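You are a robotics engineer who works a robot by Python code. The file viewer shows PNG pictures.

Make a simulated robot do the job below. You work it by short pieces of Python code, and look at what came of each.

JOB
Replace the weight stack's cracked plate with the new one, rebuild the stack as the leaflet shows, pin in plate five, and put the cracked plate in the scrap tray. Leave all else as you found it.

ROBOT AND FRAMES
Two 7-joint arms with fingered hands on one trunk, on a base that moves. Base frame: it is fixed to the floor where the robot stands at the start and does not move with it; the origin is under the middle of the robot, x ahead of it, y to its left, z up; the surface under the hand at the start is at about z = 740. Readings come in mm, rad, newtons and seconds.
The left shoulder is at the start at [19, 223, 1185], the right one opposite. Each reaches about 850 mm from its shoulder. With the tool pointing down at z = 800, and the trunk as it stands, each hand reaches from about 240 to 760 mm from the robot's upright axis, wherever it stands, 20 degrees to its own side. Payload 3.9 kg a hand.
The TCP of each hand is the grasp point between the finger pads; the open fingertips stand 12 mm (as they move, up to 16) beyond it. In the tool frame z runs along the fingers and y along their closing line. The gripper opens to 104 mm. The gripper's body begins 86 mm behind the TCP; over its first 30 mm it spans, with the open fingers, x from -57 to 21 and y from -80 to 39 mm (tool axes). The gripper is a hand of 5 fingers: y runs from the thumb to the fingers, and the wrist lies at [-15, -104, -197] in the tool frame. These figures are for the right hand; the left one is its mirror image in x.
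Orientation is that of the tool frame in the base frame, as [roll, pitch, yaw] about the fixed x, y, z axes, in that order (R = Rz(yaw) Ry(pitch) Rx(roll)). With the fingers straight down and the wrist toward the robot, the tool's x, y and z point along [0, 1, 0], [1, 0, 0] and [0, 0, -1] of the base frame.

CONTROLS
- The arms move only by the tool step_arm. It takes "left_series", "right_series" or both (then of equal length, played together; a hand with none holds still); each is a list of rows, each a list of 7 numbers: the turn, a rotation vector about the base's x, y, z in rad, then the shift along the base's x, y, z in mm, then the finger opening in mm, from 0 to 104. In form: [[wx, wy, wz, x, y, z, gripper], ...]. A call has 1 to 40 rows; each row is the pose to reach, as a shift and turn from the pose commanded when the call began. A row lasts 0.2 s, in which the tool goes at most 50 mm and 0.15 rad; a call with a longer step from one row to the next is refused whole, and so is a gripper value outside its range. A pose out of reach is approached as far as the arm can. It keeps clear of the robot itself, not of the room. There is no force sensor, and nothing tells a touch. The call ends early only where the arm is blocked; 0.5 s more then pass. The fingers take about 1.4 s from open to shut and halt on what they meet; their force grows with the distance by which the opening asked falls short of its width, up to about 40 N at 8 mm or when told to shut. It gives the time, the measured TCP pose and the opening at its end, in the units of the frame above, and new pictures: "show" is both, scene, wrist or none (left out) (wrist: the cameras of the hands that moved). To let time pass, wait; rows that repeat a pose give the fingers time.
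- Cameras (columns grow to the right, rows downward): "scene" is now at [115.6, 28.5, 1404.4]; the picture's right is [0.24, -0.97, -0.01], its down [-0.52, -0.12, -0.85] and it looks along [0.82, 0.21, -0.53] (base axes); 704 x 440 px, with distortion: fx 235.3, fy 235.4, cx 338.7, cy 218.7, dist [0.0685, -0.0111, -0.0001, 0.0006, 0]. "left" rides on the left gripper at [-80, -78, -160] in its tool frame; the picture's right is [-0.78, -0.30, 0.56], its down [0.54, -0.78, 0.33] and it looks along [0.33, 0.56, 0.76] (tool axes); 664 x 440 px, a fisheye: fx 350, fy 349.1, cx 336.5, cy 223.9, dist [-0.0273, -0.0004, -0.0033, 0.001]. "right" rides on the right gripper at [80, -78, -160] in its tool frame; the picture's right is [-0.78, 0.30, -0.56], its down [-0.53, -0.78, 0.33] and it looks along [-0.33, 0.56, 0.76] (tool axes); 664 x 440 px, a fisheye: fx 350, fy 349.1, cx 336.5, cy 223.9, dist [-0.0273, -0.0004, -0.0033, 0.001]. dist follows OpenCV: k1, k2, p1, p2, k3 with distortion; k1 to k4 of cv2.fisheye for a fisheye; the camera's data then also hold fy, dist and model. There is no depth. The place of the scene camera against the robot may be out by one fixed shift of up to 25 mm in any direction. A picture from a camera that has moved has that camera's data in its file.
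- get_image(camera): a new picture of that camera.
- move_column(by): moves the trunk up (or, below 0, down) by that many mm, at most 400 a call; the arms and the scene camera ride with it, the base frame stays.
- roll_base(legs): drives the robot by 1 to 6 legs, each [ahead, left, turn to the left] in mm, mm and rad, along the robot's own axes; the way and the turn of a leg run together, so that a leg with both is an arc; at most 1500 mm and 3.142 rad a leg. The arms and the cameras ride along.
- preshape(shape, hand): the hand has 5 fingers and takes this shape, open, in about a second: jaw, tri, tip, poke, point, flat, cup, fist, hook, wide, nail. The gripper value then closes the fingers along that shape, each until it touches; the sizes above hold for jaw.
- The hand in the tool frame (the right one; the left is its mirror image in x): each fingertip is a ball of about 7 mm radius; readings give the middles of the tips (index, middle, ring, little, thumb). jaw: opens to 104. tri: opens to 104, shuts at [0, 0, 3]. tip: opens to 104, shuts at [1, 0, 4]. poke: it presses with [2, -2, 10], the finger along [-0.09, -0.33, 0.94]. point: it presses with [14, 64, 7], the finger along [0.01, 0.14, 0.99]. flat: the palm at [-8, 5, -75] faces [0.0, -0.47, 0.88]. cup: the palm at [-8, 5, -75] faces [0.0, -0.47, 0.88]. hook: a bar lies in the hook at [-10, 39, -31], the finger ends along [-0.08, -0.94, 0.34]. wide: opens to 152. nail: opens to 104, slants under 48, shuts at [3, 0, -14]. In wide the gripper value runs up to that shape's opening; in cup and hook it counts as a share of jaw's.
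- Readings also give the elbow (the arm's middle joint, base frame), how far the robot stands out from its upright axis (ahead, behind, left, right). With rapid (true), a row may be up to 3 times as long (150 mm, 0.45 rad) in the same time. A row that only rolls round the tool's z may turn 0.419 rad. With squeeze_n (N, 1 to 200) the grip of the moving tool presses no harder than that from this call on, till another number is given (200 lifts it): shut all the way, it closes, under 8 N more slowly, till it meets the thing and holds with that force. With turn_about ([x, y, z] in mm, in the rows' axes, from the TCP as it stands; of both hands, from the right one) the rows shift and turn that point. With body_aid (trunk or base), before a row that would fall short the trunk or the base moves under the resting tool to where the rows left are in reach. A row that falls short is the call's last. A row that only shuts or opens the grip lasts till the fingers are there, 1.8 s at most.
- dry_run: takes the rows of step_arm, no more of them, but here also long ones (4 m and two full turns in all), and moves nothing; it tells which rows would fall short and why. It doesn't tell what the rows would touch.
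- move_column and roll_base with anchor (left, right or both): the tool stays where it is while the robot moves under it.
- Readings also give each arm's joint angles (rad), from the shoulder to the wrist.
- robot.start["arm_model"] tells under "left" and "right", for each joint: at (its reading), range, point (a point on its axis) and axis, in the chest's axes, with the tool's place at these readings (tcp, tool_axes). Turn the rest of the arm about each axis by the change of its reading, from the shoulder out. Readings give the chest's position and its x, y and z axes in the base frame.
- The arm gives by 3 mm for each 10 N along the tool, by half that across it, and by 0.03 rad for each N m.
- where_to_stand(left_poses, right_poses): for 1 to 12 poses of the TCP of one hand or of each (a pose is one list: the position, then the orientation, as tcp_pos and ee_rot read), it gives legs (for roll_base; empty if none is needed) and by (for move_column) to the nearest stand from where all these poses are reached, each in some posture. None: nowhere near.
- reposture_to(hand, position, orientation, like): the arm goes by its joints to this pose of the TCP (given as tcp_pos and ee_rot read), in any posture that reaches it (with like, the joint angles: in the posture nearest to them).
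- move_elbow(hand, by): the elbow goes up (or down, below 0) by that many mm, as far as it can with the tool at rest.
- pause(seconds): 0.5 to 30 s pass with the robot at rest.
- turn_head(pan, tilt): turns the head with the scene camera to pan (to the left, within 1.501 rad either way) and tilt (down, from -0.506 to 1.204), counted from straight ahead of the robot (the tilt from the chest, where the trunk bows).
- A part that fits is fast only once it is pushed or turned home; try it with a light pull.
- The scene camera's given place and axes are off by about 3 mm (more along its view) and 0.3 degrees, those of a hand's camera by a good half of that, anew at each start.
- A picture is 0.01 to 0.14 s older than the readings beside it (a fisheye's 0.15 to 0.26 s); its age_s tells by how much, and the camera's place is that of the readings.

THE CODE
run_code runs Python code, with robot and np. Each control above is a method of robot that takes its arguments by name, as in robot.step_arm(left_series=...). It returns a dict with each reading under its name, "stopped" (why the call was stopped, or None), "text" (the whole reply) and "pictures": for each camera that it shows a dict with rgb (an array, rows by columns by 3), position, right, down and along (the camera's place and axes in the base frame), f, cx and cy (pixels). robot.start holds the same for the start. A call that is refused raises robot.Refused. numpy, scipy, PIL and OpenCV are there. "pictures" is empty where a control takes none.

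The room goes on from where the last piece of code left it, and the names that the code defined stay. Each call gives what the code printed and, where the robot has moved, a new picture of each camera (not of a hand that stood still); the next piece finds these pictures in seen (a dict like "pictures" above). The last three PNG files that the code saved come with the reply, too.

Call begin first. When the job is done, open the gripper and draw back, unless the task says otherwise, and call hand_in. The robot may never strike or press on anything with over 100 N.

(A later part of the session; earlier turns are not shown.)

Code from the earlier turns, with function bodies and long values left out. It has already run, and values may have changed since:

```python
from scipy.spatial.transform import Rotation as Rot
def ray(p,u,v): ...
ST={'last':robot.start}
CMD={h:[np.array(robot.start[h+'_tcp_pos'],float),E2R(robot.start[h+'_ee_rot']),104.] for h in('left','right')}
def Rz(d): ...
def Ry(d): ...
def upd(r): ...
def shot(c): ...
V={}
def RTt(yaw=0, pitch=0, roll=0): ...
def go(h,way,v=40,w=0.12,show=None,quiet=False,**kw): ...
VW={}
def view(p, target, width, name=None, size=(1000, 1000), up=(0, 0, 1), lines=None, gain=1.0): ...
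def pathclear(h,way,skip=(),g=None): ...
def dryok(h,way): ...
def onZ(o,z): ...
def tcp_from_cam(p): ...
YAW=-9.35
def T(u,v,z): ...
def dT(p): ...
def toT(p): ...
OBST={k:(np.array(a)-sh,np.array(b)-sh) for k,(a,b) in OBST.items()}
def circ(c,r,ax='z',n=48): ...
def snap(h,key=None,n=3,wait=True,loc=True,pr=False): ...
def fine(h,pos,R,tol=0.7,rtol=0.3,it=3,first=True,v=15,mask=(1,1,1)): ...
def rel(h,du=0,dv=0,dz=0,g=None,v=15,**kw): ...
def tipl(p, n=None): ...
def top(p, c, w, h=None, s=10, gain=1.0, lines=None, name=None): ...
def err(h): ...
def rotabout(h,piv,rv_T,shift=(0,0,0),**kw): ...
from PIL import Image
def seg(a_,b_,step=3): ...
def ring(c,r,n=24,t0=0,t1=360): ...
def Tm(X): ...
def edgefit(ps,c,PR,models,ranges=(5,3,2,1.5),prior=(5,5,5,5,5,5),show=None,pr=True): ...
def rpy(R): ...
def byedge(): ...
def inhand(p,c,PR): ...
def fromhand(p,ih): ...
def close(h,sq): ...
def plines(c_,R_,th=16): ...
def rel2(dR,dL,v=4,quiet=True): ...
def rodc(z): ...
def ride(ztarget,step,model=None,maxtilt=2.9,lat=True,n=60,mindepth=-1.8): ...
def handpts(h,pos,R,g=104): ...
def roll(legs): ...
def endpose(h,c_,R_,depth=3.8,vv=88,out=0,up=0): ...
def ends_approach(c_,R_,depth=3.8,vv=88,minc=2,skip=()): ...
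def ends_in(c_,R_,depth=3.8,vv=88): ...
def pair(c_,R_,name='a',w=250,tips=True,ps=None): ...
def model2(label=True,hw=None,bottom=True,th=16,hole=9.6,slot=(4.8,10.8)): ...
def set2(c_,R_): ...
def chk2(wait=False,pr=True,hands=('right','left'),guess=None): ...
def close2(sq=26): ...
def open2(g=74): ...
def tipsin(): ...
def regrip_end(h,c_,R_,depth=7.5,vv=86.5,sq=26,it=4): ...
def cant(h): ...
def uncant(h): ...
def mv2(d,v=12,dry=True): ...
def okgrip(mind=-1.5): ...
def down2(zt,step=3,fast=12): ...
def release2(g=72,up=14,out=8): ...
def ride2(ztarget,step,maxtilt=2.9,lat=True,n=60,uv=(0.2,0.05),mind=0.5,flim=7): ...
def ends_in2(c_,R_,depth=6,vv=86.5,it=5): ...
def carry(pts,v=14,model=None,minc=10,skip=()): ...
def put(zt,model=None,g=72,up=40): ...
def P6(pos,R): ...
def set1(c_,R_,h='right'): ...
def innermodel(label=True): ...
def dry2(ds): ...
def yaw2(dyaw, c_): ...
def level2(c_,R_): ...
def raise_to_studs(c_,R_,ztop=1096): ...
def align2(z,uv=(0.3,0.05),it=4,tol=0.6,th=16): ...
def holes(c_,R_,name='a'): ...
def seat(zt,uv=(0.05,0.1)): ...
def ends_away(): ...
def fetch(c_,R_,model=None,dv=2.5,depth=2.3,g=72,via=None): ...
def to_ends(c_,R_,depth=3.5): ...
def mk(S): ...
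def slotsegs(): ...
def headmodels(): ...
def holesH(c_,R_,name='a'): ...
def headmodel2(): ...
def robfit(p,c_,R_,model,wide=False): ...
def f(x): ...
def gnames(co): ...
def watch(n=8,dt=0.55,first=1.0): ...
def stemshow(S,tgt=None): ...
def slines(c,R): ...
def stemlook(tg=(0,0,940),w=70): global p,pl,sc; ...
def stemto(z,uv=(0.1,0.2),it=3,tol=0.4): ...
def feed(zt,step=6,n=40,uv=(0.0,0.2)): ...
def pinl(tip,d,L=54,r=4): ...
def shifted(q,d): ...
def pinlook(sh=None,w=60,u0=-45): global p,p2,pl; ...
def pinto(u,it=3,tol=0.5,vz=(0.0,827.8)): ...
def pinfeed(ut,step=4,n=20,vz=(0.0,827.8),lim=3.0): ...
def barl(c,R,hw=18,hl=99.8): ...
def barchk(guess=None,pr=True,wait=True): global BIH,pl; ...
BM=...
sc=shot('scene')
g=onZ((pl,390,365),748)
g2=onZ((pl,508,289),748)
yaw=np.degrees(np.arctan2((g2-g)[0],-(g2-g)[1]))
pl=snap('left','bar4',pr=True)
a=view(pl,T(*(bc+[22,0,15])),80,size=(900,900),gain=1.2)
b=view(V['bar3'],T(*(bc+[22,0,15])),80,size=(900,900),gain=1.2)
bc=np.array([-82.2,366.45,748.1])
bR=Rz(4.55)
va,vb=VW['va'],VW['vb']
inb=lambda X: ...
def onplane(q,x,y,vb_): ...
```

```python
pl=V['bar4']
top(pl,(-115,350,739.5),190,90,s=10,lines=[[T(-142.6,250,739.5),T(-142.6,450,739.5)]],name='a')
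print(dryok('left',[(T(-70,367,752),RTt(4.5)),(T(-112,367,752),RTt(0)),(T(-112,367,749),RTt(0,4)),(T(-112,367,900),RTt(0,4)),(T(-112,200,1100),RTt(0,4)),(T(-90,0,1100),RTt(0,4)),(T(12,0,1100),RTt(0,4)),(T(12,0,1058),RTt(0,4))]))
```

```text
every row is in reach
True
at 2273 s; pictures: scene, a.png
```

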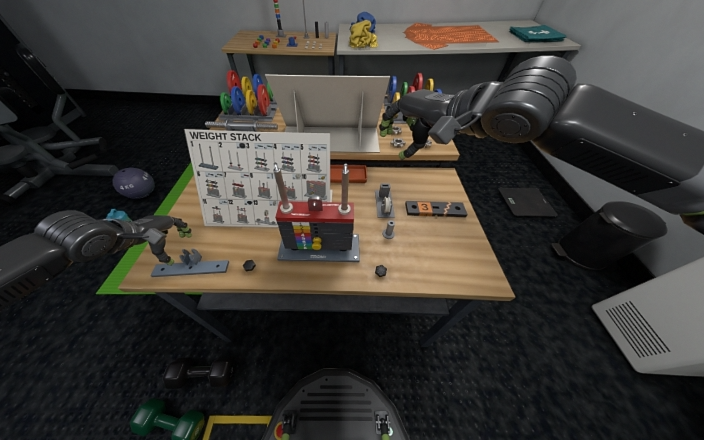

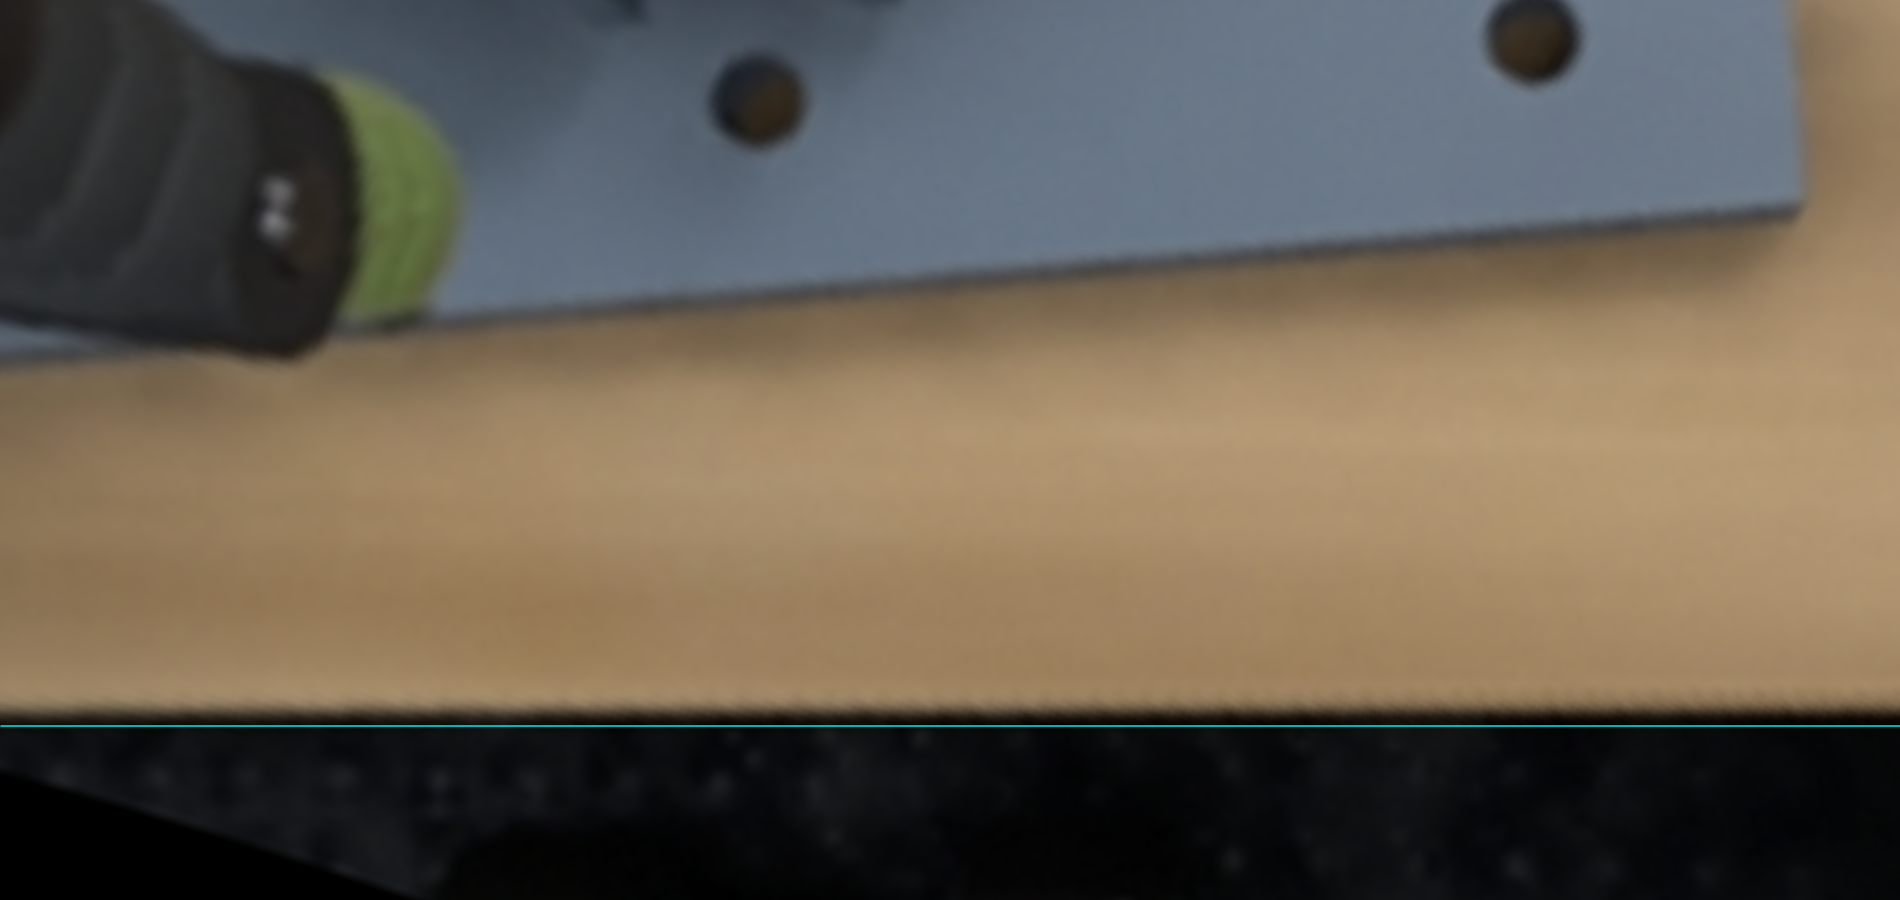

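```python
OBST.pop('bar',None);OBST.pop('fork',None)
tg=bc+bR@[11.5,0,0];Rb=RTt(4.55,1.3)
go('left',[(None,None,78)],quiet=True)
fine('left',T(tg[0],tg[1],800),Rb,v=15,it=1)
fine('left',T(tg[0],tg[1],754),Rb,v=8,it=2,tol=0.8)
c_,R_=barchk((bc,bR))
close('left',6)
c_,R_=barchk()
for i in range(6):
    d=-124.5-c_[0];dy=-rpy(R_)[2]
    if abs(d)<0.8 and abs(dy)<1: break
    rotabout('left',c_,[0,0,np.clip(dy,-2.5,2.5)],shift=(np.clip(d,-14,14),0,np.clip(752.8-toT(tcp_from_cam(pl)[0])[2],-1,1)),v=4,w=0.02,quiet=True)
    c_,R_=barchk()
    if ST['last']['left_grip_width']<50: print('lost');break
```

```text
fine left feat 31 err [-0.07 -0.54 -1.26] rot [ 0.19  0.15 -0.14]
 fine left feat 31 err [ 0.68 -0.31 -1.  ] rot [-0.12 -0.15  0.07]
 fine left feat 0 err [ 0.47 -1.08  1.39] rot [-0.15 -0.12  0.06]
 fine left feat 0 err [ 0.76  1.11 -0.38] rot [-0.16 -0.12  0.11]
 fine left feat 0 err [ 0.17 -1.48 -0.22] rot [-0.16 -0.19  0.09]
bar [-81.7 365.3 748.8] [-0.43  0.47  4.54] tcp in bar [11.3 -0.6  4.9] sc 1.0 nf 0 e [-2.   0.8 -0.5] [[-8.2, 46.2, 3.5], [8.5, 46.2, 3.9], [-0.2, -46.9, 3.5]]
 closed 56.6 1 [-1.79  0.77 -0.53]
bar [-81.6 365.3 748.8] [-0.5   0.47  4.5 ] tcp in bar [11.4 -0.6  4.9] sc 1.0 nf 0 e [-1.8  0.8 -0.5] [[-8.4, 37.3, 4.1], [8.5, 38.2, 3.3], [-0.1, -34.0, 2.8]]
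bar [-94.7 364.9 748.5] [-0.38  0.25  2.61] tcp in bar [11.  -0.9  5.3] sc 1.0 nf 0 e [-0.7  2.7  0.5] [[-8.2, 37.5, 4.2], [8.5, 38.2, 3.3], [-0.1, -34.0, 2.8]]
bar [-107.3  365.7  748.6] [-0.32  0.01  0.39] tcp in bar [10.9 -0.9  4.9] sc 1.0 nf 0 e [-0.7  1.8  1.4] [[-8.2, 37.5, 4.2], [8.5, 38.2, 3.3], [-0.1, -34.0, 2.8]]
bar [-121.3  366.2  749.6] [-0.43  0.4  -0.51] tcp in bar [10.8 -1.2  4.5] sc 1.0 nf 0 e [-2.4  0.7  1.2] [[-8.2, 37.5, 4.2], [8.5, 38.2, 3.3], [-0.1, -34.0, 2.8]]
bar [-125.3  366.8  749.1] [-0.5   0.25 -0.28] tcp in bar [10.6 -1.2  4.3] sc 1.0 nf 0 e [-0.7  1.1  1.7] [[-8.2, 37.5, 4.2], [8.5, 38.2, 3.3], [-0.1, -34.0, 2.8]]
bar [-125.4  367.4  748.5] [-0.51  0.49 -0.23] tcp in bar [11.  -1.1  3.3] sc 1.0 nf 0 e [-1.7  1.3  1.2] [[-8.2, 37.5, 4.2], [8.5, 38.2, 3.3], [-0.1, -34.0, 2.8]]
bar [-126.   366.3  749. ] [-0.28  0.31 -0.15] tcp in bar [11.4 -1.2  3.1] sc 1.0 nf 0 e [-2.3  1.2  0.2] [[-8.2, 37.5, 4.2], [8.5, 38.2, 3.3], [0.4, -32.5, 2.4]]
at 2293 s; pictures: scene, left
```

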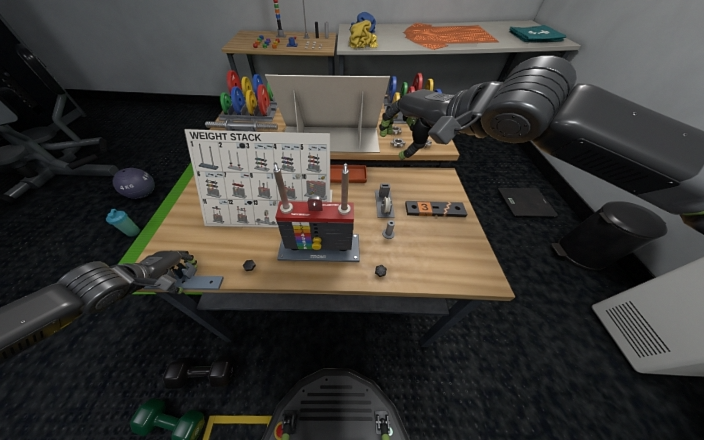

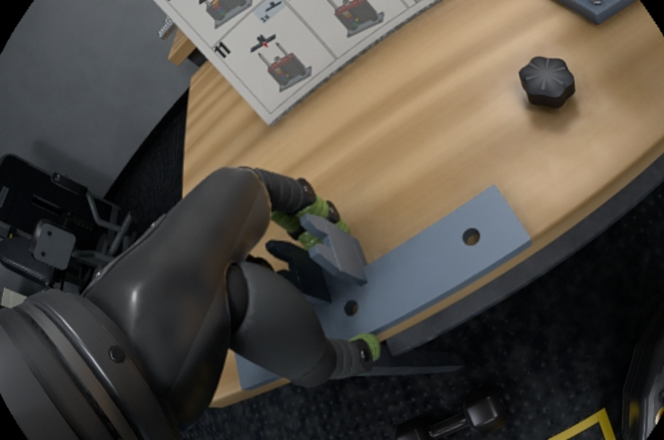

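```python
go('left',[(None,None,68)],quiet=True)
def tipsbar(c_,R_):
    tp,tR=tcp_from_cam(pl);o=[(R_.T@(toT(tp+tR@t)-c_)).round(1) for t in pl['tips'][[0,1,4]]];print('   tips in bar',[x.tolist() for x in o]);return np.array(o)
c_,R_=barchk();tipsbar(c_,R_)
rotabout('left',c_+[50,0,0],[0,-3.2,0],shift=(0,0.8,1.0),v=2,w=0.015,quiet=True)
c_,R_=barchk();tb=tipsbar(c_,R_)
```

```text
bar [-126.6  367.2  748.9] [-0.27  0.3  -0.12] tcp in bar [11.6 -0.9  2.1] sc 1.0 nf 0 e [-2.3  1.  -0.8] [[-8.1, 40.8, 4.1], [8.9, 41.4, 4.0], [-0.3, -41.9, 2.8]]
   tips in bar [[52.6, -8.8, -0.6], [53.1, 8.2, -0.4], [-30.2, -1.5, -2.1]]
bar [-125.   366.   749.4] [-0.44  0.23 -0.25] tcp in bar [10.7 -0.   2. ] sc 1.0 nf 0 e [-3.3  1.7  0.2] [[-8.1, 40.8, 4.1], [8.9, 41.4, 4.0], [-0.3, -41.9, 2.8]]
   tips in bar [[51.8, -7.8, 1.2], [52.3, 9.2, 1.5], [-30.8, -0.6, -4.2]]
at 2297 s; pictures: scene, left
```

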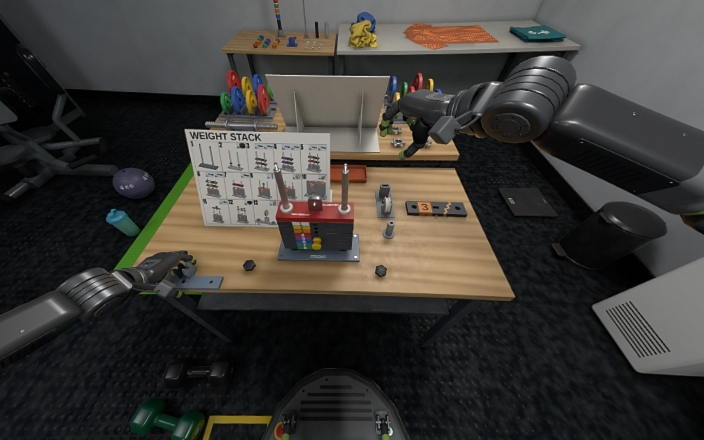

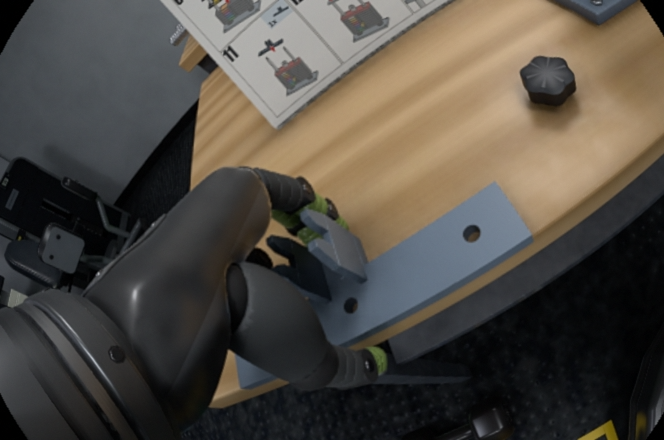

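```python
rel('left',0.8,0,-0.8,v=1,quiet=True)
close('left',24)
c_,R_=barchk();tb=tipsbar(c_,R_)
if tb[2][2]<-2.8:
    ST['e0left']=err('left')
    rel('left',2,0,10,v=3,quiet=True);c_,R_=barchk(wait=False);tb=tipsbar(c_,R_)
    rel('left',75,0,2,v=10,quiet=True);c_,R_=barchk();tb=tipsbar(c_,R_)
```

```text
closed 50.6 1 [-1.68  2.1   0.91]
bar [-124.6  366.   750.2] [-0.43  0.06 -0.46] tcp in bar [11.1  0.3  0.7] sc 1.0 nf 0 e [-1.7  2.1  0.9] [[-8.8, 36.5, 3.7], [7.8, 37.4, 3.5], [0.1, -31.8, 2.8]]
   tips in bar [[47.8, -8.1, -0.3], [48.5, 8.5, 0.1], [-20.4, 0.1, -4.4]]
bar [-121.7  366.9  754.1] [ 0.17 -1.66 -0.25] tcp in bar [11.1  0.4  1.8] sc 1.0 nf 16 e [-2.   2.7 -0.5] [[-8.8, 36.5, 3.7], [7.8, 37.4, 3.5], [0.1, -31.8, 2.8]]
   tips in bar [[47.7, -8.2, -0.2], [48.5, 8.4, 0.0], [-20.6, 0.3, -2.6]]
bar [-46.4 367.7 758.1] [ 0.14 -1.77 -0.21] tcp in bar [11.   0.3  2.1] sc 1.0 nf 28 e [-1.6  2.5 -0.1] [[-8.8, 36.5, 3.7], [7.8, 37.4, 3.5], [0.1, -31.8, 2.8]]
   tips in bar [[47.7, -8.2, 0.1], [48.5, 8.4, 0.3], [-20.6, 0.2, -2.2]]
at 2306 s; pictures: scene, left
```

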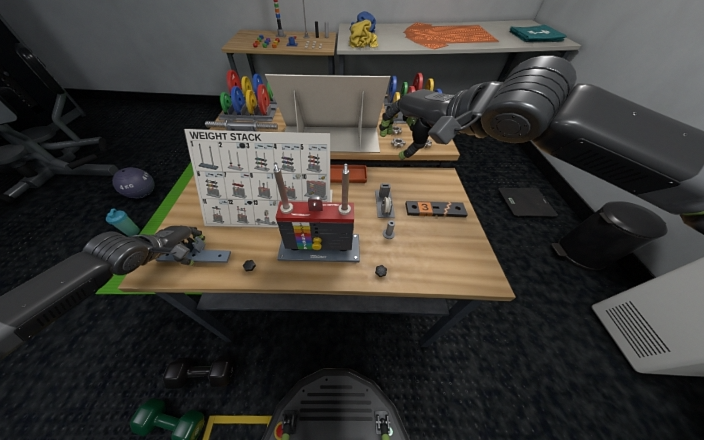

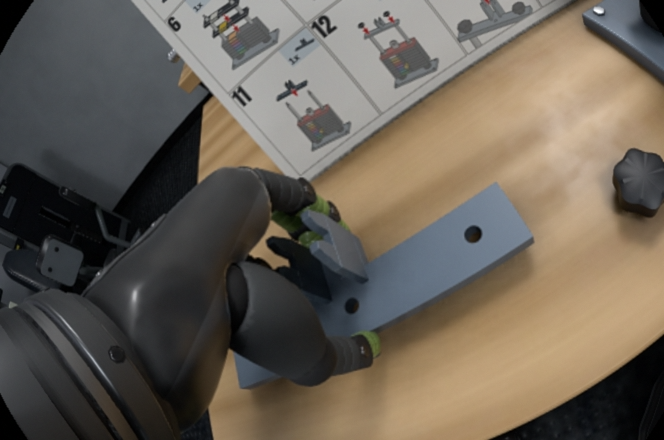

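```python
upd(robot.step_arm(left_series=[[0.]*7],squeeze_n=36))
c_,R_=barchk();tb=tipsbar(c_,R_)
for i in range(2):
    upd(robot.pause(seconds=2));c_,R_=barchk();tb=tipsbar(c_,R_)
for d in (15,-15):
    if tb[2][2]>-1.2: break
    rel('left',0,d,d/3,v=10,quiet=True);c_,R_=barchk();tb=tipsbar(c_,R_)
```

```text
bar [-46.2 367.7 758. ] [-1.08 -1.64 -0.1 ] tcp in bar [10.9  0.3  2.2] sc 1.0 nf 28 e [-1.6  2.4 -0.2] [[-7.4, 36.7, 4.7], [7.8, 37.4, 3.5], [0.1, -31.8, 2.8]]
   tips in bar [[47.8, -6.8, -0.9], [48.3, 8.3, 0.7], [-20.8, 0.3, -2.2]]
bar [-46.3 367.7 758. ] [-0.85 -1.84 -0.05] tcp in bar [10.9  0.3  2.2] sc 1.0 nf 28 e [-1.6  2.5 -0.1] [[-7.4, 36.7, 4.7], [7.8, 37.4, 3.5], [0.1, -31.8, 2.8]]
   tips in bar [[47.7, -6.9, -1.0], [48.3, 8.3, 0.5], [-20.8, 0.3, -2.1]]
bar [-46.3 367.7 758. ] [-0.86 -1.77 -0.04] tcp in bar [10.9  0.3  2.2] sc 1.0 nf 28 e [-1.6  2.5 -0.1] [[-7.4, 36.7, 4.7], [7.8, 37.4, 3.5], [0.1, -31.8, 2.8]]
   tips in bar [[47.8, -6.9, -0.9], [48.3, 8.3, 0.5], [-20.8, 0.3, -2.1]]
bar [-47.9 381.9 764.2] [-0.24 -1.64 -0.2 ] tcp in bar [10.9  0.   2.1] sc 1.0 nf 26 e [-2.3  1.8  1.3] [[-8.6, 36.4, 4.0], [9.1, 37.1, 3.4], [0.1, -31.8, 2.8]]
   tips in bar [[47.5, -8.3, -0.2], [48.0, 9.4, 0.5], [-20.7, -0.1, -2.2]]
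bar [-47.7 366.9 759.1] [-0.25 -1.77 -0.23] tcp in bar [10.8 -0.   2.2] sc 1.0 nf 29 e [-2.8  1.7  0.3] [[-8.6, 36.4, 4.0], [9.1, 37.1, 3.4], [0.1, -31.8, 2.8]]
   tips in bar [[47.4, -8.4, -0.1], [48.0, 9.4, 0.6], [-20.8, -0.1, -2.0]]
at 2315 s; pictures: scene, left
```

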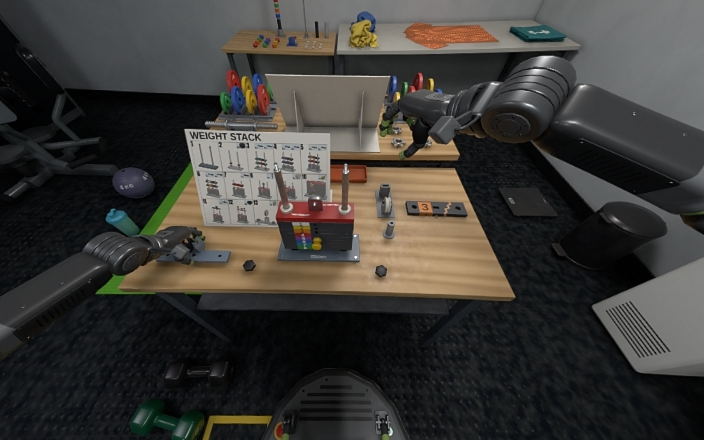

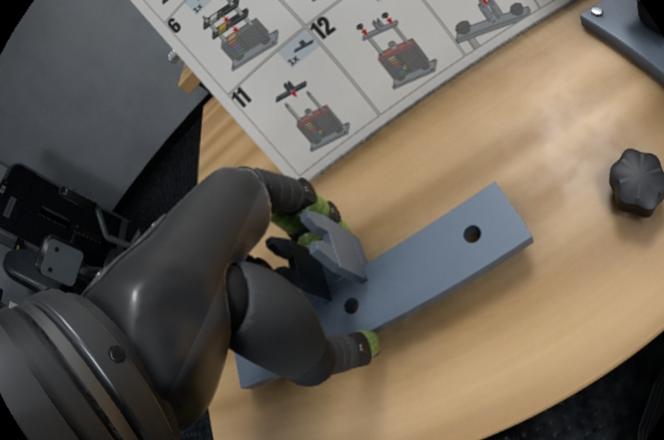

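```python
rotabout('left',c_,[0.2,1.7,0.2],shift=(0,0,6),v=3,w=0.012,quiet=True)
c_,R_=barchk();tb=tipsbar(c_,R_)
for d in ((0,-10,70),(0,-40,130),(0,-60,120)):
    if tb[2][2]>-1.0: print('STOP');break
    P0=CMD['left'][0];D=Rz(YAW)@np.array(d,float)
    way=[(P0+D*s_,None) for s_ in (0.5-0.5*np.cos(np.linspace(0,np.pi,17)[1:]))]
    if pathclear('left',[(P0+D,CMD['left'][1],60)])<25: break
    go('left',way,v=50,quiet=True);c_,R_=barchk();tb=tipsbar(c_,R_)
```

```text
bar [-46.9 367.9 765. ] [-0.02 -0.24 -0.2 ] tcp in bar [10.9 -0.   2.2] sc 1.0 nf 30 e [-2.8  1.7  1.7] [[-8.6, 36.4, 4.0], [9.1, 37.1, 3.4], [0.4, -32.1, 3.0]]
   tips in bar [[47.4, -8.4, -0.1], [48.0, 9.4, 0.5], [-21.1, 0.2, -2.3]]
min clear 28 at [-34.56 363.46 781.2 ]
clear {'table': (28, 4)}
bar [-46.7 357.7 834.7] [-0.16 -0.19  0.34] tcp in bar [10.9 -0.3  2.5] sc 0.95 nf 61 e [-2.9  1.3  1.1] [[-6.5, 37.2, 4.0], [9.1, 37.1, 3.4], [0.4, -32.1, 3.0]]
   tips in bar [[48.2, -6.8, 0.1], [48.1, 8.8, 0.8], [-21.1, 0.2, -2.0]]
min clear 97 at [-34.56 351.46 850.2 ]
clear {}
bar [-46.3 318.7 963.1] [ 0.46 -0.7  -1.83] tcp in bar [10.7 -0.9  2.7] sc 0.98 nf 100 e [-2.1  2.2 -0.6] [[-8.4, 36.1, 3.9], [7.6, 36.7, 3.5], [2.1, -30.9, 3.7]]
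   tips in bar [[47.2, -7.9, 0.2], [47.2, 8.1, 0.5], [-20.1, 0.1, -2.0]]
min clear 158 at [ -34.56  255.46 1087.2 ]
clear {}
bar [ -45.1  258.7 1084.1] [-1.61 -4.97 -1.39] tcp in bar [10.8 -0.7  2.7] sc 0.69 nf 100 e [-1.6  1.   1.1] [[-7.3, 37.0, 4.4], [9.1, 37.3, 3.5], [1.3, -30.3, 3.0]]
   tips in bar [[47.7, -6.7, -3.4], [47.6, 9.7, -1.9], [-19.6, -0.2, 0.9]]
at 2329 s; pictures: scene, left
```

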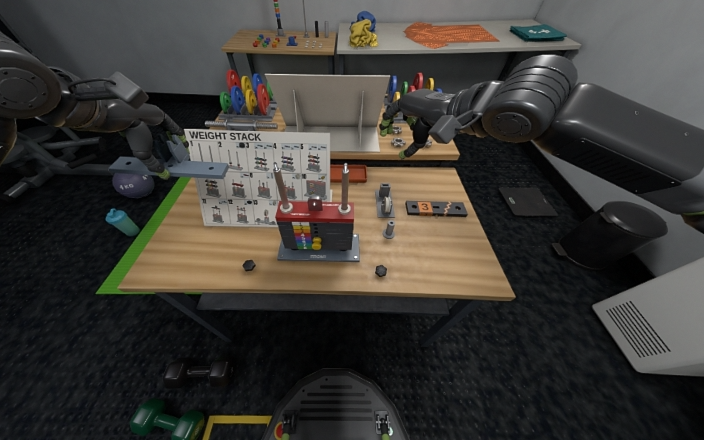

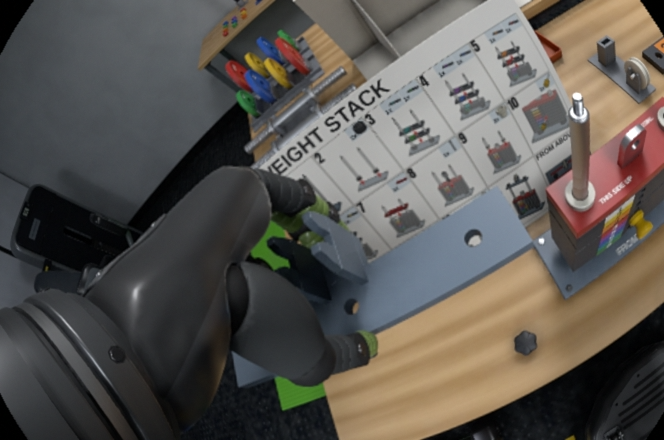

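```python
pl=snap('left',n=3,wait=False);pr_=snap('right',n=3,wait=False);sc=shot('scene')
for pit in (0,-2.5,-5):
    c1,R1=edgefit(pl,c_,Rz(-1.4)@Ry(pit),BM);r=np.concatenate(ST['efobs'][1]);print((np.abs(r)<0.5).mean());byedge()
c1,R1=edgefit(pl,c_,Rz(-1.4),BM)
def barl3(c,R):
    g=lambda X:list(Tm(np.array(c)+np.array(X,float)@R.T))
    return barl(c,R)+[g([(8.8,-14.6,0),(8.8,-14.6,27),(13.6,-14.6,43),(16.7,-14.6,44),(20.5,-14.6,37),(20.5,-14.6,27.3),(29.7,-14.6,27.3),(29.7,-14.6,38),(32.5,-14.6,44),(35.5,-14.6,44),(41,-14.6,27),(41,-14.6,-8)]),g([(-18,-99.8,0),(-18,-99.8,-8),(18,-99.8,-8),(18,-99.8,0)]),g([(-18,-99.8,-8),(-18,99.8,-8)])]
Image.fromarray(np.hstack([view(pl,T(*(c1+[5,-35,5])),150,size=(1000,800),lines=barl3(c1,R1))['out'],view(pr_,T(*(c1+[5,-35,5])),150,size=(950,800),lines=barl3(c1,R1))['out']])).save('a.png')
```

```text
fit n 87 mad 0.24 c [ -45.28  258.43 1084.59] rpy [-1.17 -4.75 -1.32]
0.7586206896551724
  by edge [(0, -0.05, 26), (1, -0.17, 22), (2, 0.18, 11), (3, 0.53, 13), (4, -0.09, 15)]
 fit n 87 mad 0.24 c [ -45.28  258.43 1084.59] rpy [-1.18 -4.76 -1.32]
0.7586206896551724
  by edge [(0, -0.05, 26), (1, -0.16, 22), (2, 0.17, 11), (3, 0.54, 13), (4, -0.09, 15)]
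 fit n 69 mad 0.38 c [ -48.66  257.92 1086.5 ] rpy [  3.07 -15.3    1.16]
0.5942028985507246
  by edge [(0, 0.09, 15), (1, -0.02, 21), (2, -0.37, 12), (3, 0.5, 14), (4, 0.54, 7)]
 fit n 87 mad 0.24 c [ -45.28  258.43 1084.59] rpy [-1.17 -4.75 -1.32]
at 2329 s; pictures: a.png
```

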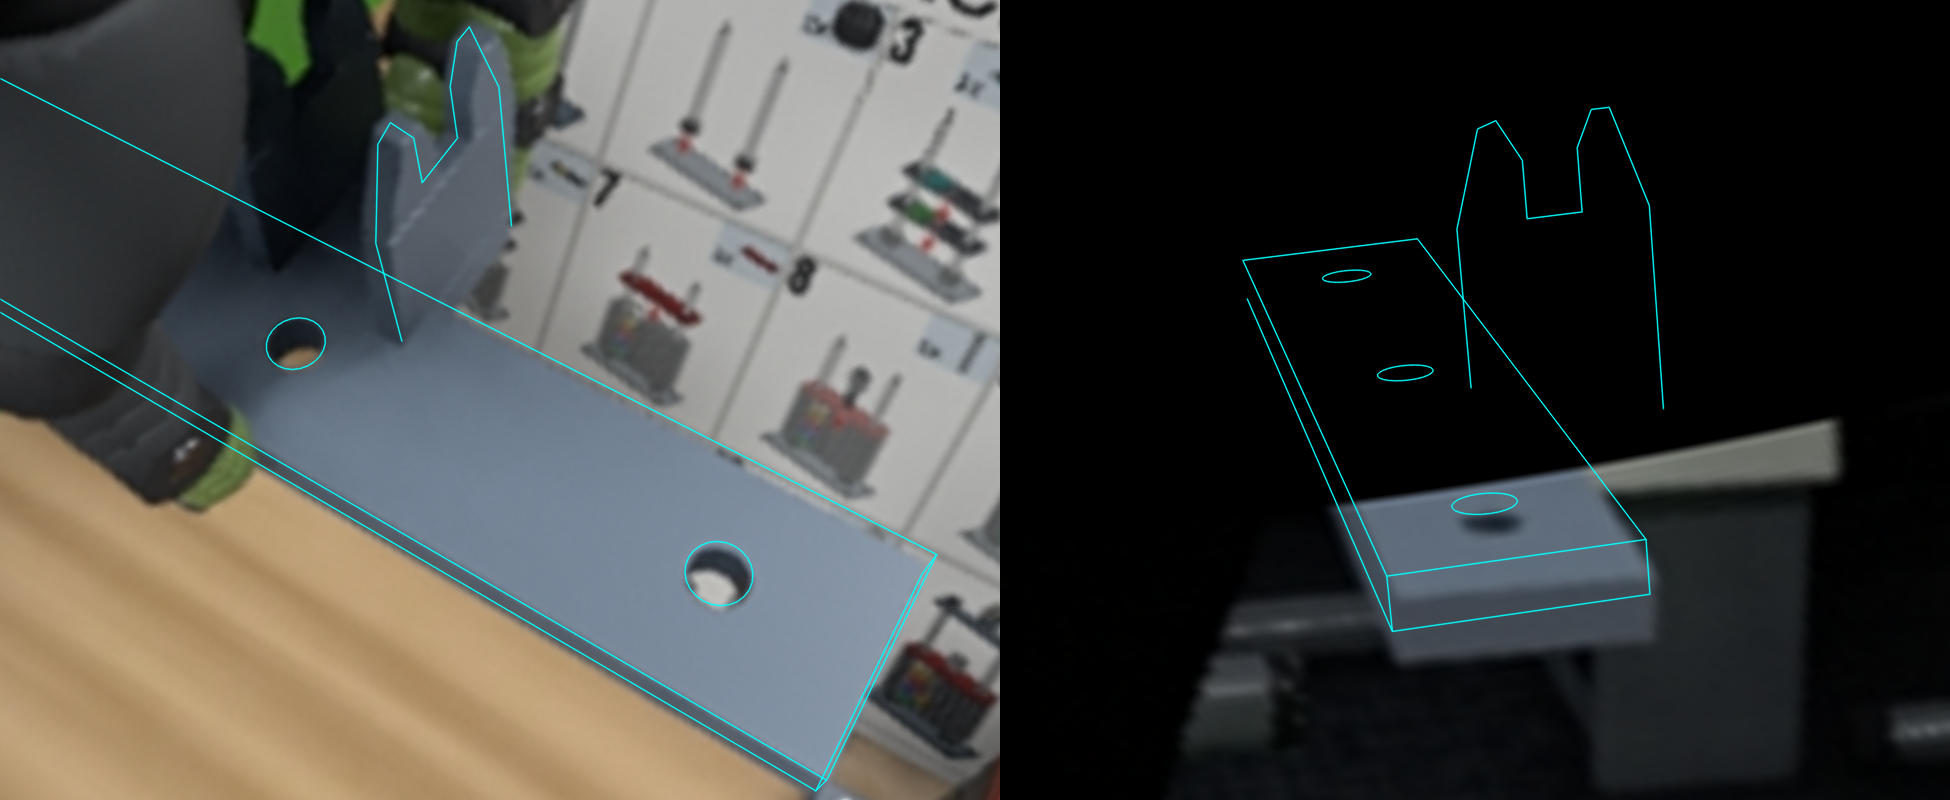

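```python
FK=[seg((41,-14.6,3),(41,-14.6,25),2),seg((40.3,-14.6,29),(36,-14.6,42.5),2),seg((8.8,-10,4),(8.8,-10,25),2),seg((9.3,-10,29),(13.2,-10,42),2),seg((8.8,-14.6,4),(8.8,-14.6,25),2)]
BM2=mk([seg((-18,-96,0),(-18,-16,0)),seg((18,-96,0),(18,-24,0)),seg((-15,-99.8,0),(15,-99.8,0),2),ring((0,-75,0),4.45,16),ring((0,0,0),4.45,16)]+FK)
q=V['bar2'];cq,Rq=edgefit(q,(-45.05,373.3,748.2),Rz(0.5),BM2,prior=(5,5,5,0.3,0.3,5));byedge()
c1,R1=edgefit(pl,c_,Rz(-1.4)@Ry(-1),BM2,ranges=(3,2,1.5));byedge();tipsbar(c1,R1)
Image.fromarray(np.hstack([view(pl,T(*(c1+[5,-35,5])),150,size=(1000,800),lines=barl3(c1,R1))['out'],view(pr_,T(*(c1+[5,-75,5])),100,size=(950,800),lines=barl3(c1,R1))['out']])).save('a.png')
```

```text
fit n 126 mad 0.1 c [-45.08 373.32 748.19] rpy [-0.68  0.01  0.43]
  by edge [(0, -0.09, 26), (1, 0.08, 24), (2, -0.01, 15), (3, 0.04, 16), (4, -0.01, 16), (5, -1.19, 5), (7, 0.4, 8), (8, 0.13, 6), (9, 0.07, 10)]
 fit n 110 mad 0.16 c [ -45.46  258.25 1085.06] rpy [ 0.85 -1.2  -1.04]
  by edge [(0, -0.06, 26), (1, 0.68, 17), (2, -0.04, 11), (3, 0.02, 14), (4, 0.04, 14), (5, -1.3, 5), (7, 0.68, 7), (8, -0.05, 6), (9, 0.04, 10)]
   tips in bar [[48.2, -6.8, -0.9], [48.1, 9.6, -0.2], [-19.3, 0.3, -1.3]]
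at 2329 s; pictures: a.png
```

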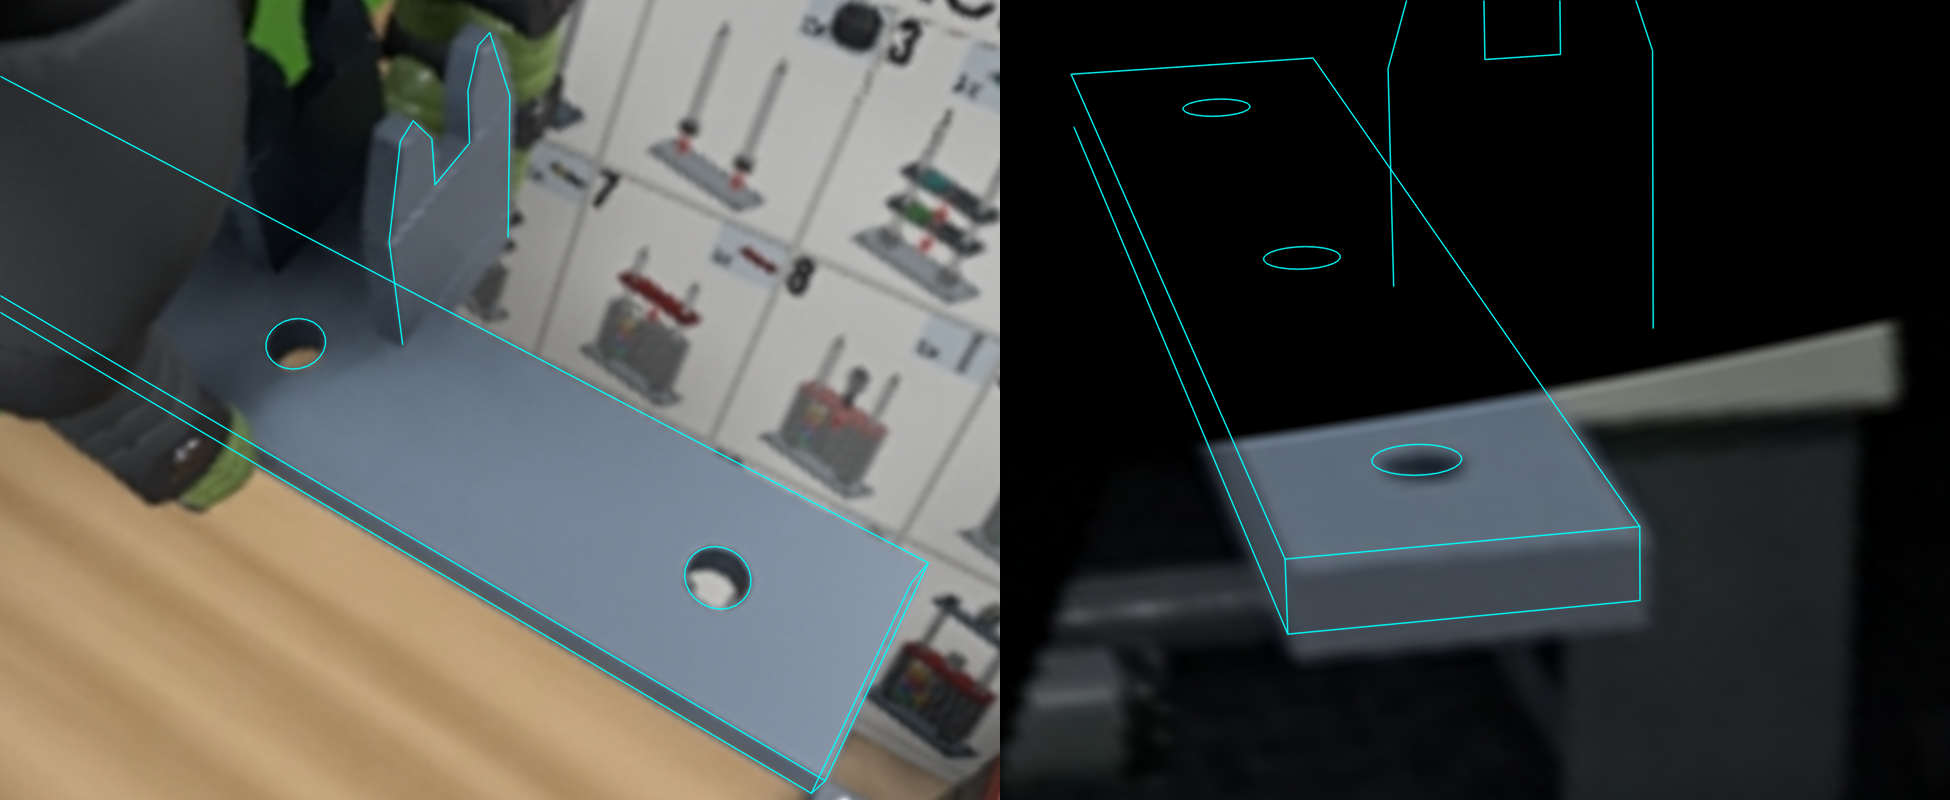

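```python
BM=mk([seg((-18,-96,0),(-18,-16,0)),seg((18,-96,0),(18,-24,0)),seg((-15,-99.8,0),(15,-99.8,0),2),ring((0,-75,0),4.45,16),ring((0,0,0),4.45,16)]+FK[2:])
BIH=inhand(pl,c1,R1)
def smooth(h,d,Rr=None,n=16):
    P0,R0_,_=CMD[h];D=Rz(YAW)@np.array(d,float);rv=Rz(YAW)@np.radians(Rr if Rr is not None else [0,0,0])
    go(h,[(P0+D*s_,Rot.from_rotvec(rv*s_).as_matrix()@R0_) for s_ in (0.5-0.5*np.cos(np.linspace(0,np.pi,n+1)[1:]))],v=50,quiet=True)
d=np.array([0.2,0.05,1084])-c1
print(pathclear('left',[(CMD['left'][0]+Rz(YAW)@d,CMD['left'][1],60)]))
smooth('left',d,[-0.5,1.0,1.0],n=24)
c_,R_=barchk();tb=tipsbar(c_,R_)
pr_=snap('right',n=1,wait=False,pr=True)
studs=[circ((0.2,s_,z),r_) for s_ in (75,-75) for z,r_ in ((1064,3.3),(1048,8))]
Image.fromarray(np.hstack([view(pl,T(0,-40,1070),150,size=(1000,800),lines=barl3(c_,R_)+studs+plines((0.1,0.2,919.3),np.eye(3)))['out'],view(pr_,T(0,-20,1070),150,size=(950,800),lines=barl3(c_,R_)+studs)['out']])).save('a.png')
```

```text
min clear 22 at [  -6.65   97.67 1086.55]
clear {'rodL': (22, 0)}
22
bar [  -1.6    0.2 1083.7] [ 0.99 -0.45  0.15] tcp in bar [11.  -0.8  2.9] sc 0.84 nf 17 e [-3.1  2.4  1. ] [[-7.3, 37.0, 4.4], [9.1, 37.3, 3.5], [2.1, -30.5, 2.5]]
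   tips in bar [[48.2, -7.4, -0.6], [48.2, 9.0, 0.0], [-19.5, 0.6, -0.2]]
 snap right feat 41 cam [  31.3  -179.29 1099.65] read [  32.58 -179.35 1098.5 ] cmd [  30. -180. 1100.]
at 2336 s; pictures: scene, left, a.png
```

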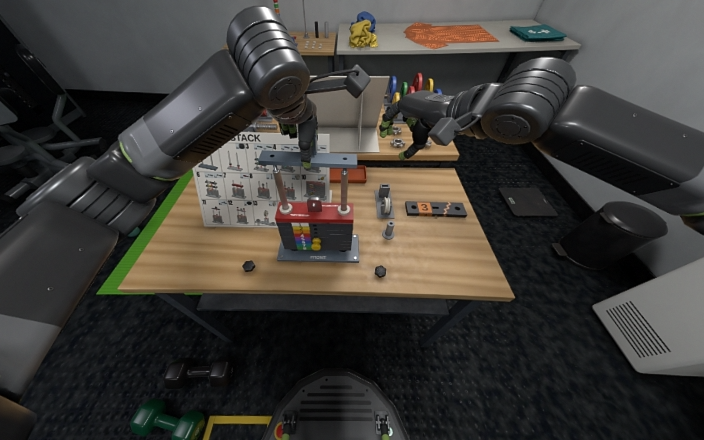

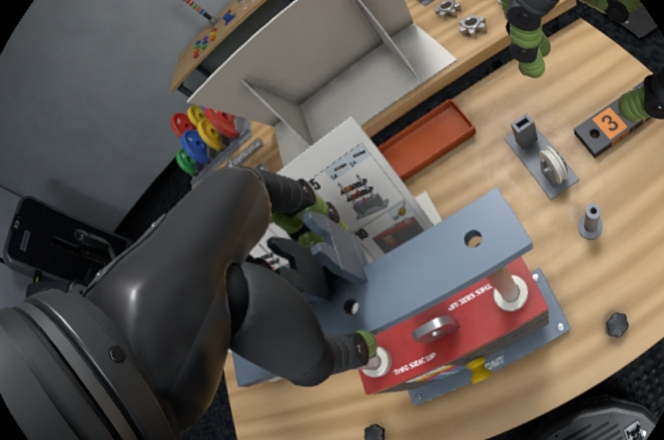

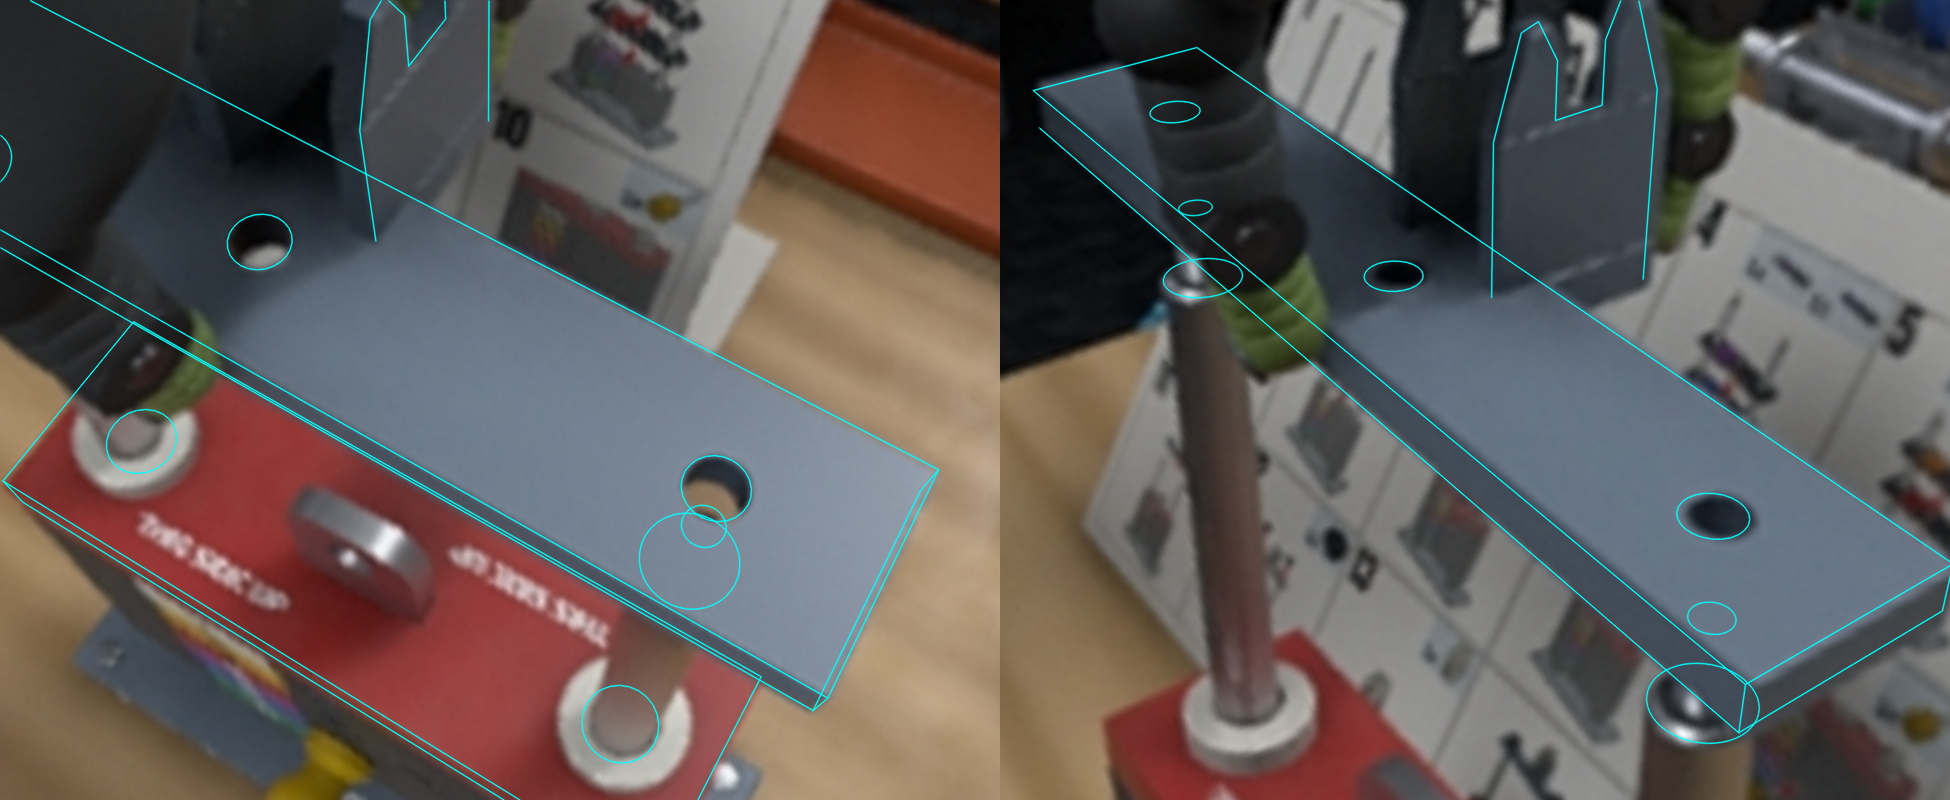

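```python
def rodmodel(q,spec):
    S_=[];cp=toT(q['position'])
    for v0,z0,z1 in spec:
        c=np.array([0.2,v0+0.05]);d=c-cp[:2];D=np.linalg.norm(d);d/=D;n=np.array([-d[1],d[0]]);s_=8/D
        for k in (1,-1):
            xy=c+8*(k*n*np.sqrt(1-s_*s_)-d*s_);S_.append(seg((*xy,z0),(*xy,z1),2))
    return S_
def regcam(q,S_,prior=(1,1,0.3,0.03,0.03,0.1),c0=(0,0,1030),pr=True):
    M=mk(S_);c0=np.array(c0,float);M=(M[0]-c0,M[1],M[2])
    c,R=edgefit(q,c0,np.eye(3),M,ranges=(3,2,1.5),prior=prior,pr=pr)
    if pr: byedge()
    q=dict(q);Rb=Rz(YAW)@R.T@Rz(-YAW);q['position']=T(*(c0+R.T@(toT(q['position'])-c)))
    for k in ('right','down','along'): q[k]=Rb@q[k]
    return q
print(toT(pr_['position']),toT(pl['position']))
HPL=[seg((-28.7,-60,919.3),(-28.7,95,919.3)),seg((-25,-100,919.3),(20,-100,919.3)),seg((-25,100,919.3),(5,100,919.3)),seg((28.7,-60,919.3),(28.7,-95,919.3))]
HPR=[seg((-28.7,20,919.3),(-28.7,95,919.3)),seg((28.7,20,919.3),(28.7,95,919.3))]
BMR=mk([seg((-18,-96,0),(-18,-22,0)),seg((18,-96,0),(18,-24,0)),seg((-15,-99.8,0),(15,-99.8,0),2),ring((0,-75,0),4.45,16),ring((0,0,0),4.45,12),seg((18,25,0),(18,50,0)),seg((-18,75,0),(-18,97,0)),seg((8.8,-14.6,4),(8.8,-14.6,25),2),seg((41,-14.6,3),(41,-14.6,25),2)])
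def barboth(show=True,fresh=True):
    global pr_,pl,qr,ql,BIH
    if fresh: pl=snap('left',n=1);pr_=snap('right',n=1,wait=False)
    g=fromhand(pl,BIH)
    qr=regcam(pr_,rodmodel(pr_,[(75,935,1035),(-75,960,1035)])+HPR,pr=False)
    ql=regcam(pl,rodmodel(pl,[(-75,935,975)])+HPL,prior=(1,1,0.3,0.1,0.1,0.2),c0=(0,0,930),pr=False)
    print('cam shifts',(toT(qr['position'])-toT(pr_['position'])).round(1),(toT(ql['position'])-toT(pl['position'])).round(1))
    cl,Rl=edgefit(pl,g[0],g[1],BM,ranges=(3,2,1.5),pr=False);BIH=inhand(pl,cl,Rl);tb=tipsbar(cl,Rl)
    g=fromhand(ql,BIH);print(' left only',g[0],rpy(g[1]))
    cr,Rr=edgefit(qr,g[0],g[1],BMR,ranges=(4,2,1.5),prior=(3,0.5,0.5,2,0.2,2),pr=False);print(' right only',cr,rpy(Rr))
    c,R=edgefit([ql,qr],g[0],g[1],[BM,BMR],ranges=(3,2,1.5));byedge()
    print(' holes R',(c+R@[0,-75,-9]).round(1),'L',(c+R@[0,75,-9]).round(1),'e',err('left')[0])
    if show:
        rl=[[T(*a_),T(*b_)] for a_,b_ in [(s_[0][0],s_[0][-1]) for s_ in rodmodel(qr,[(75,935,1045),(-75,960,1045)])]]
        Image.fromarray(np.hstack([view(ql,T(0,-40,1060),150,size=(1000,800),lines=barl3(c,R)+studs+plines((0.1,0.2,919.3),np.eye(3)))['out'],view(qr,T(0,-20,1060),150,size=(950,800),lines=barl3(c,R)+studs+rl)['out']])).save('a.png')
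    return c,R
c_,R_=barboth(fresh=False)
```

```text
[-125.47 -192.61 1215.16] [ -71.22  -82.57 1244.71]
cam shifts [-0.7 -0.   0. ] [ 2.4  0.2 -0.5]
   tips in bar [[48.2, -7.4, -0.6], [48.2, 9.0, 0.0], [-19.5, 0.6, -0.2]]
 left only [   1.31    0.45 1083.4 ] [ 1.15 -0.42 -0.25]
 right only [  -1.46   -2.31 1084.68] [ 0.74  0.63 -0.5 ]
 fit n 233 mad 0.43 c [   1.79    0.59 1081.55] rpy [ 1.33 -1.7  -0.06]
  by edge [(0, -0.35, 26), (1, -0.13, 24), (2, -0.63, 15), (3, -0.31, 16), (4, -0.01, 14), (5, 0.5, 8), (6, 0.47, 5), (7, 0.16, 10)]
  by edge [(0, 0.15, 24), (1, 0.55, 22), (2, -0.2, 15), (3, 0.39, 16), (4, -0.58, 7), (5, 0.71, 8), (6, 0.12, 7), (7, 1.35, 5), (8, -0.54, 11)]
 holes R [   2.   -74.2 1070.8] L [   2.1   75.8 1074.3] e [-3.14  2.38  0.97]
at 2336 s; pictures: a.png
```

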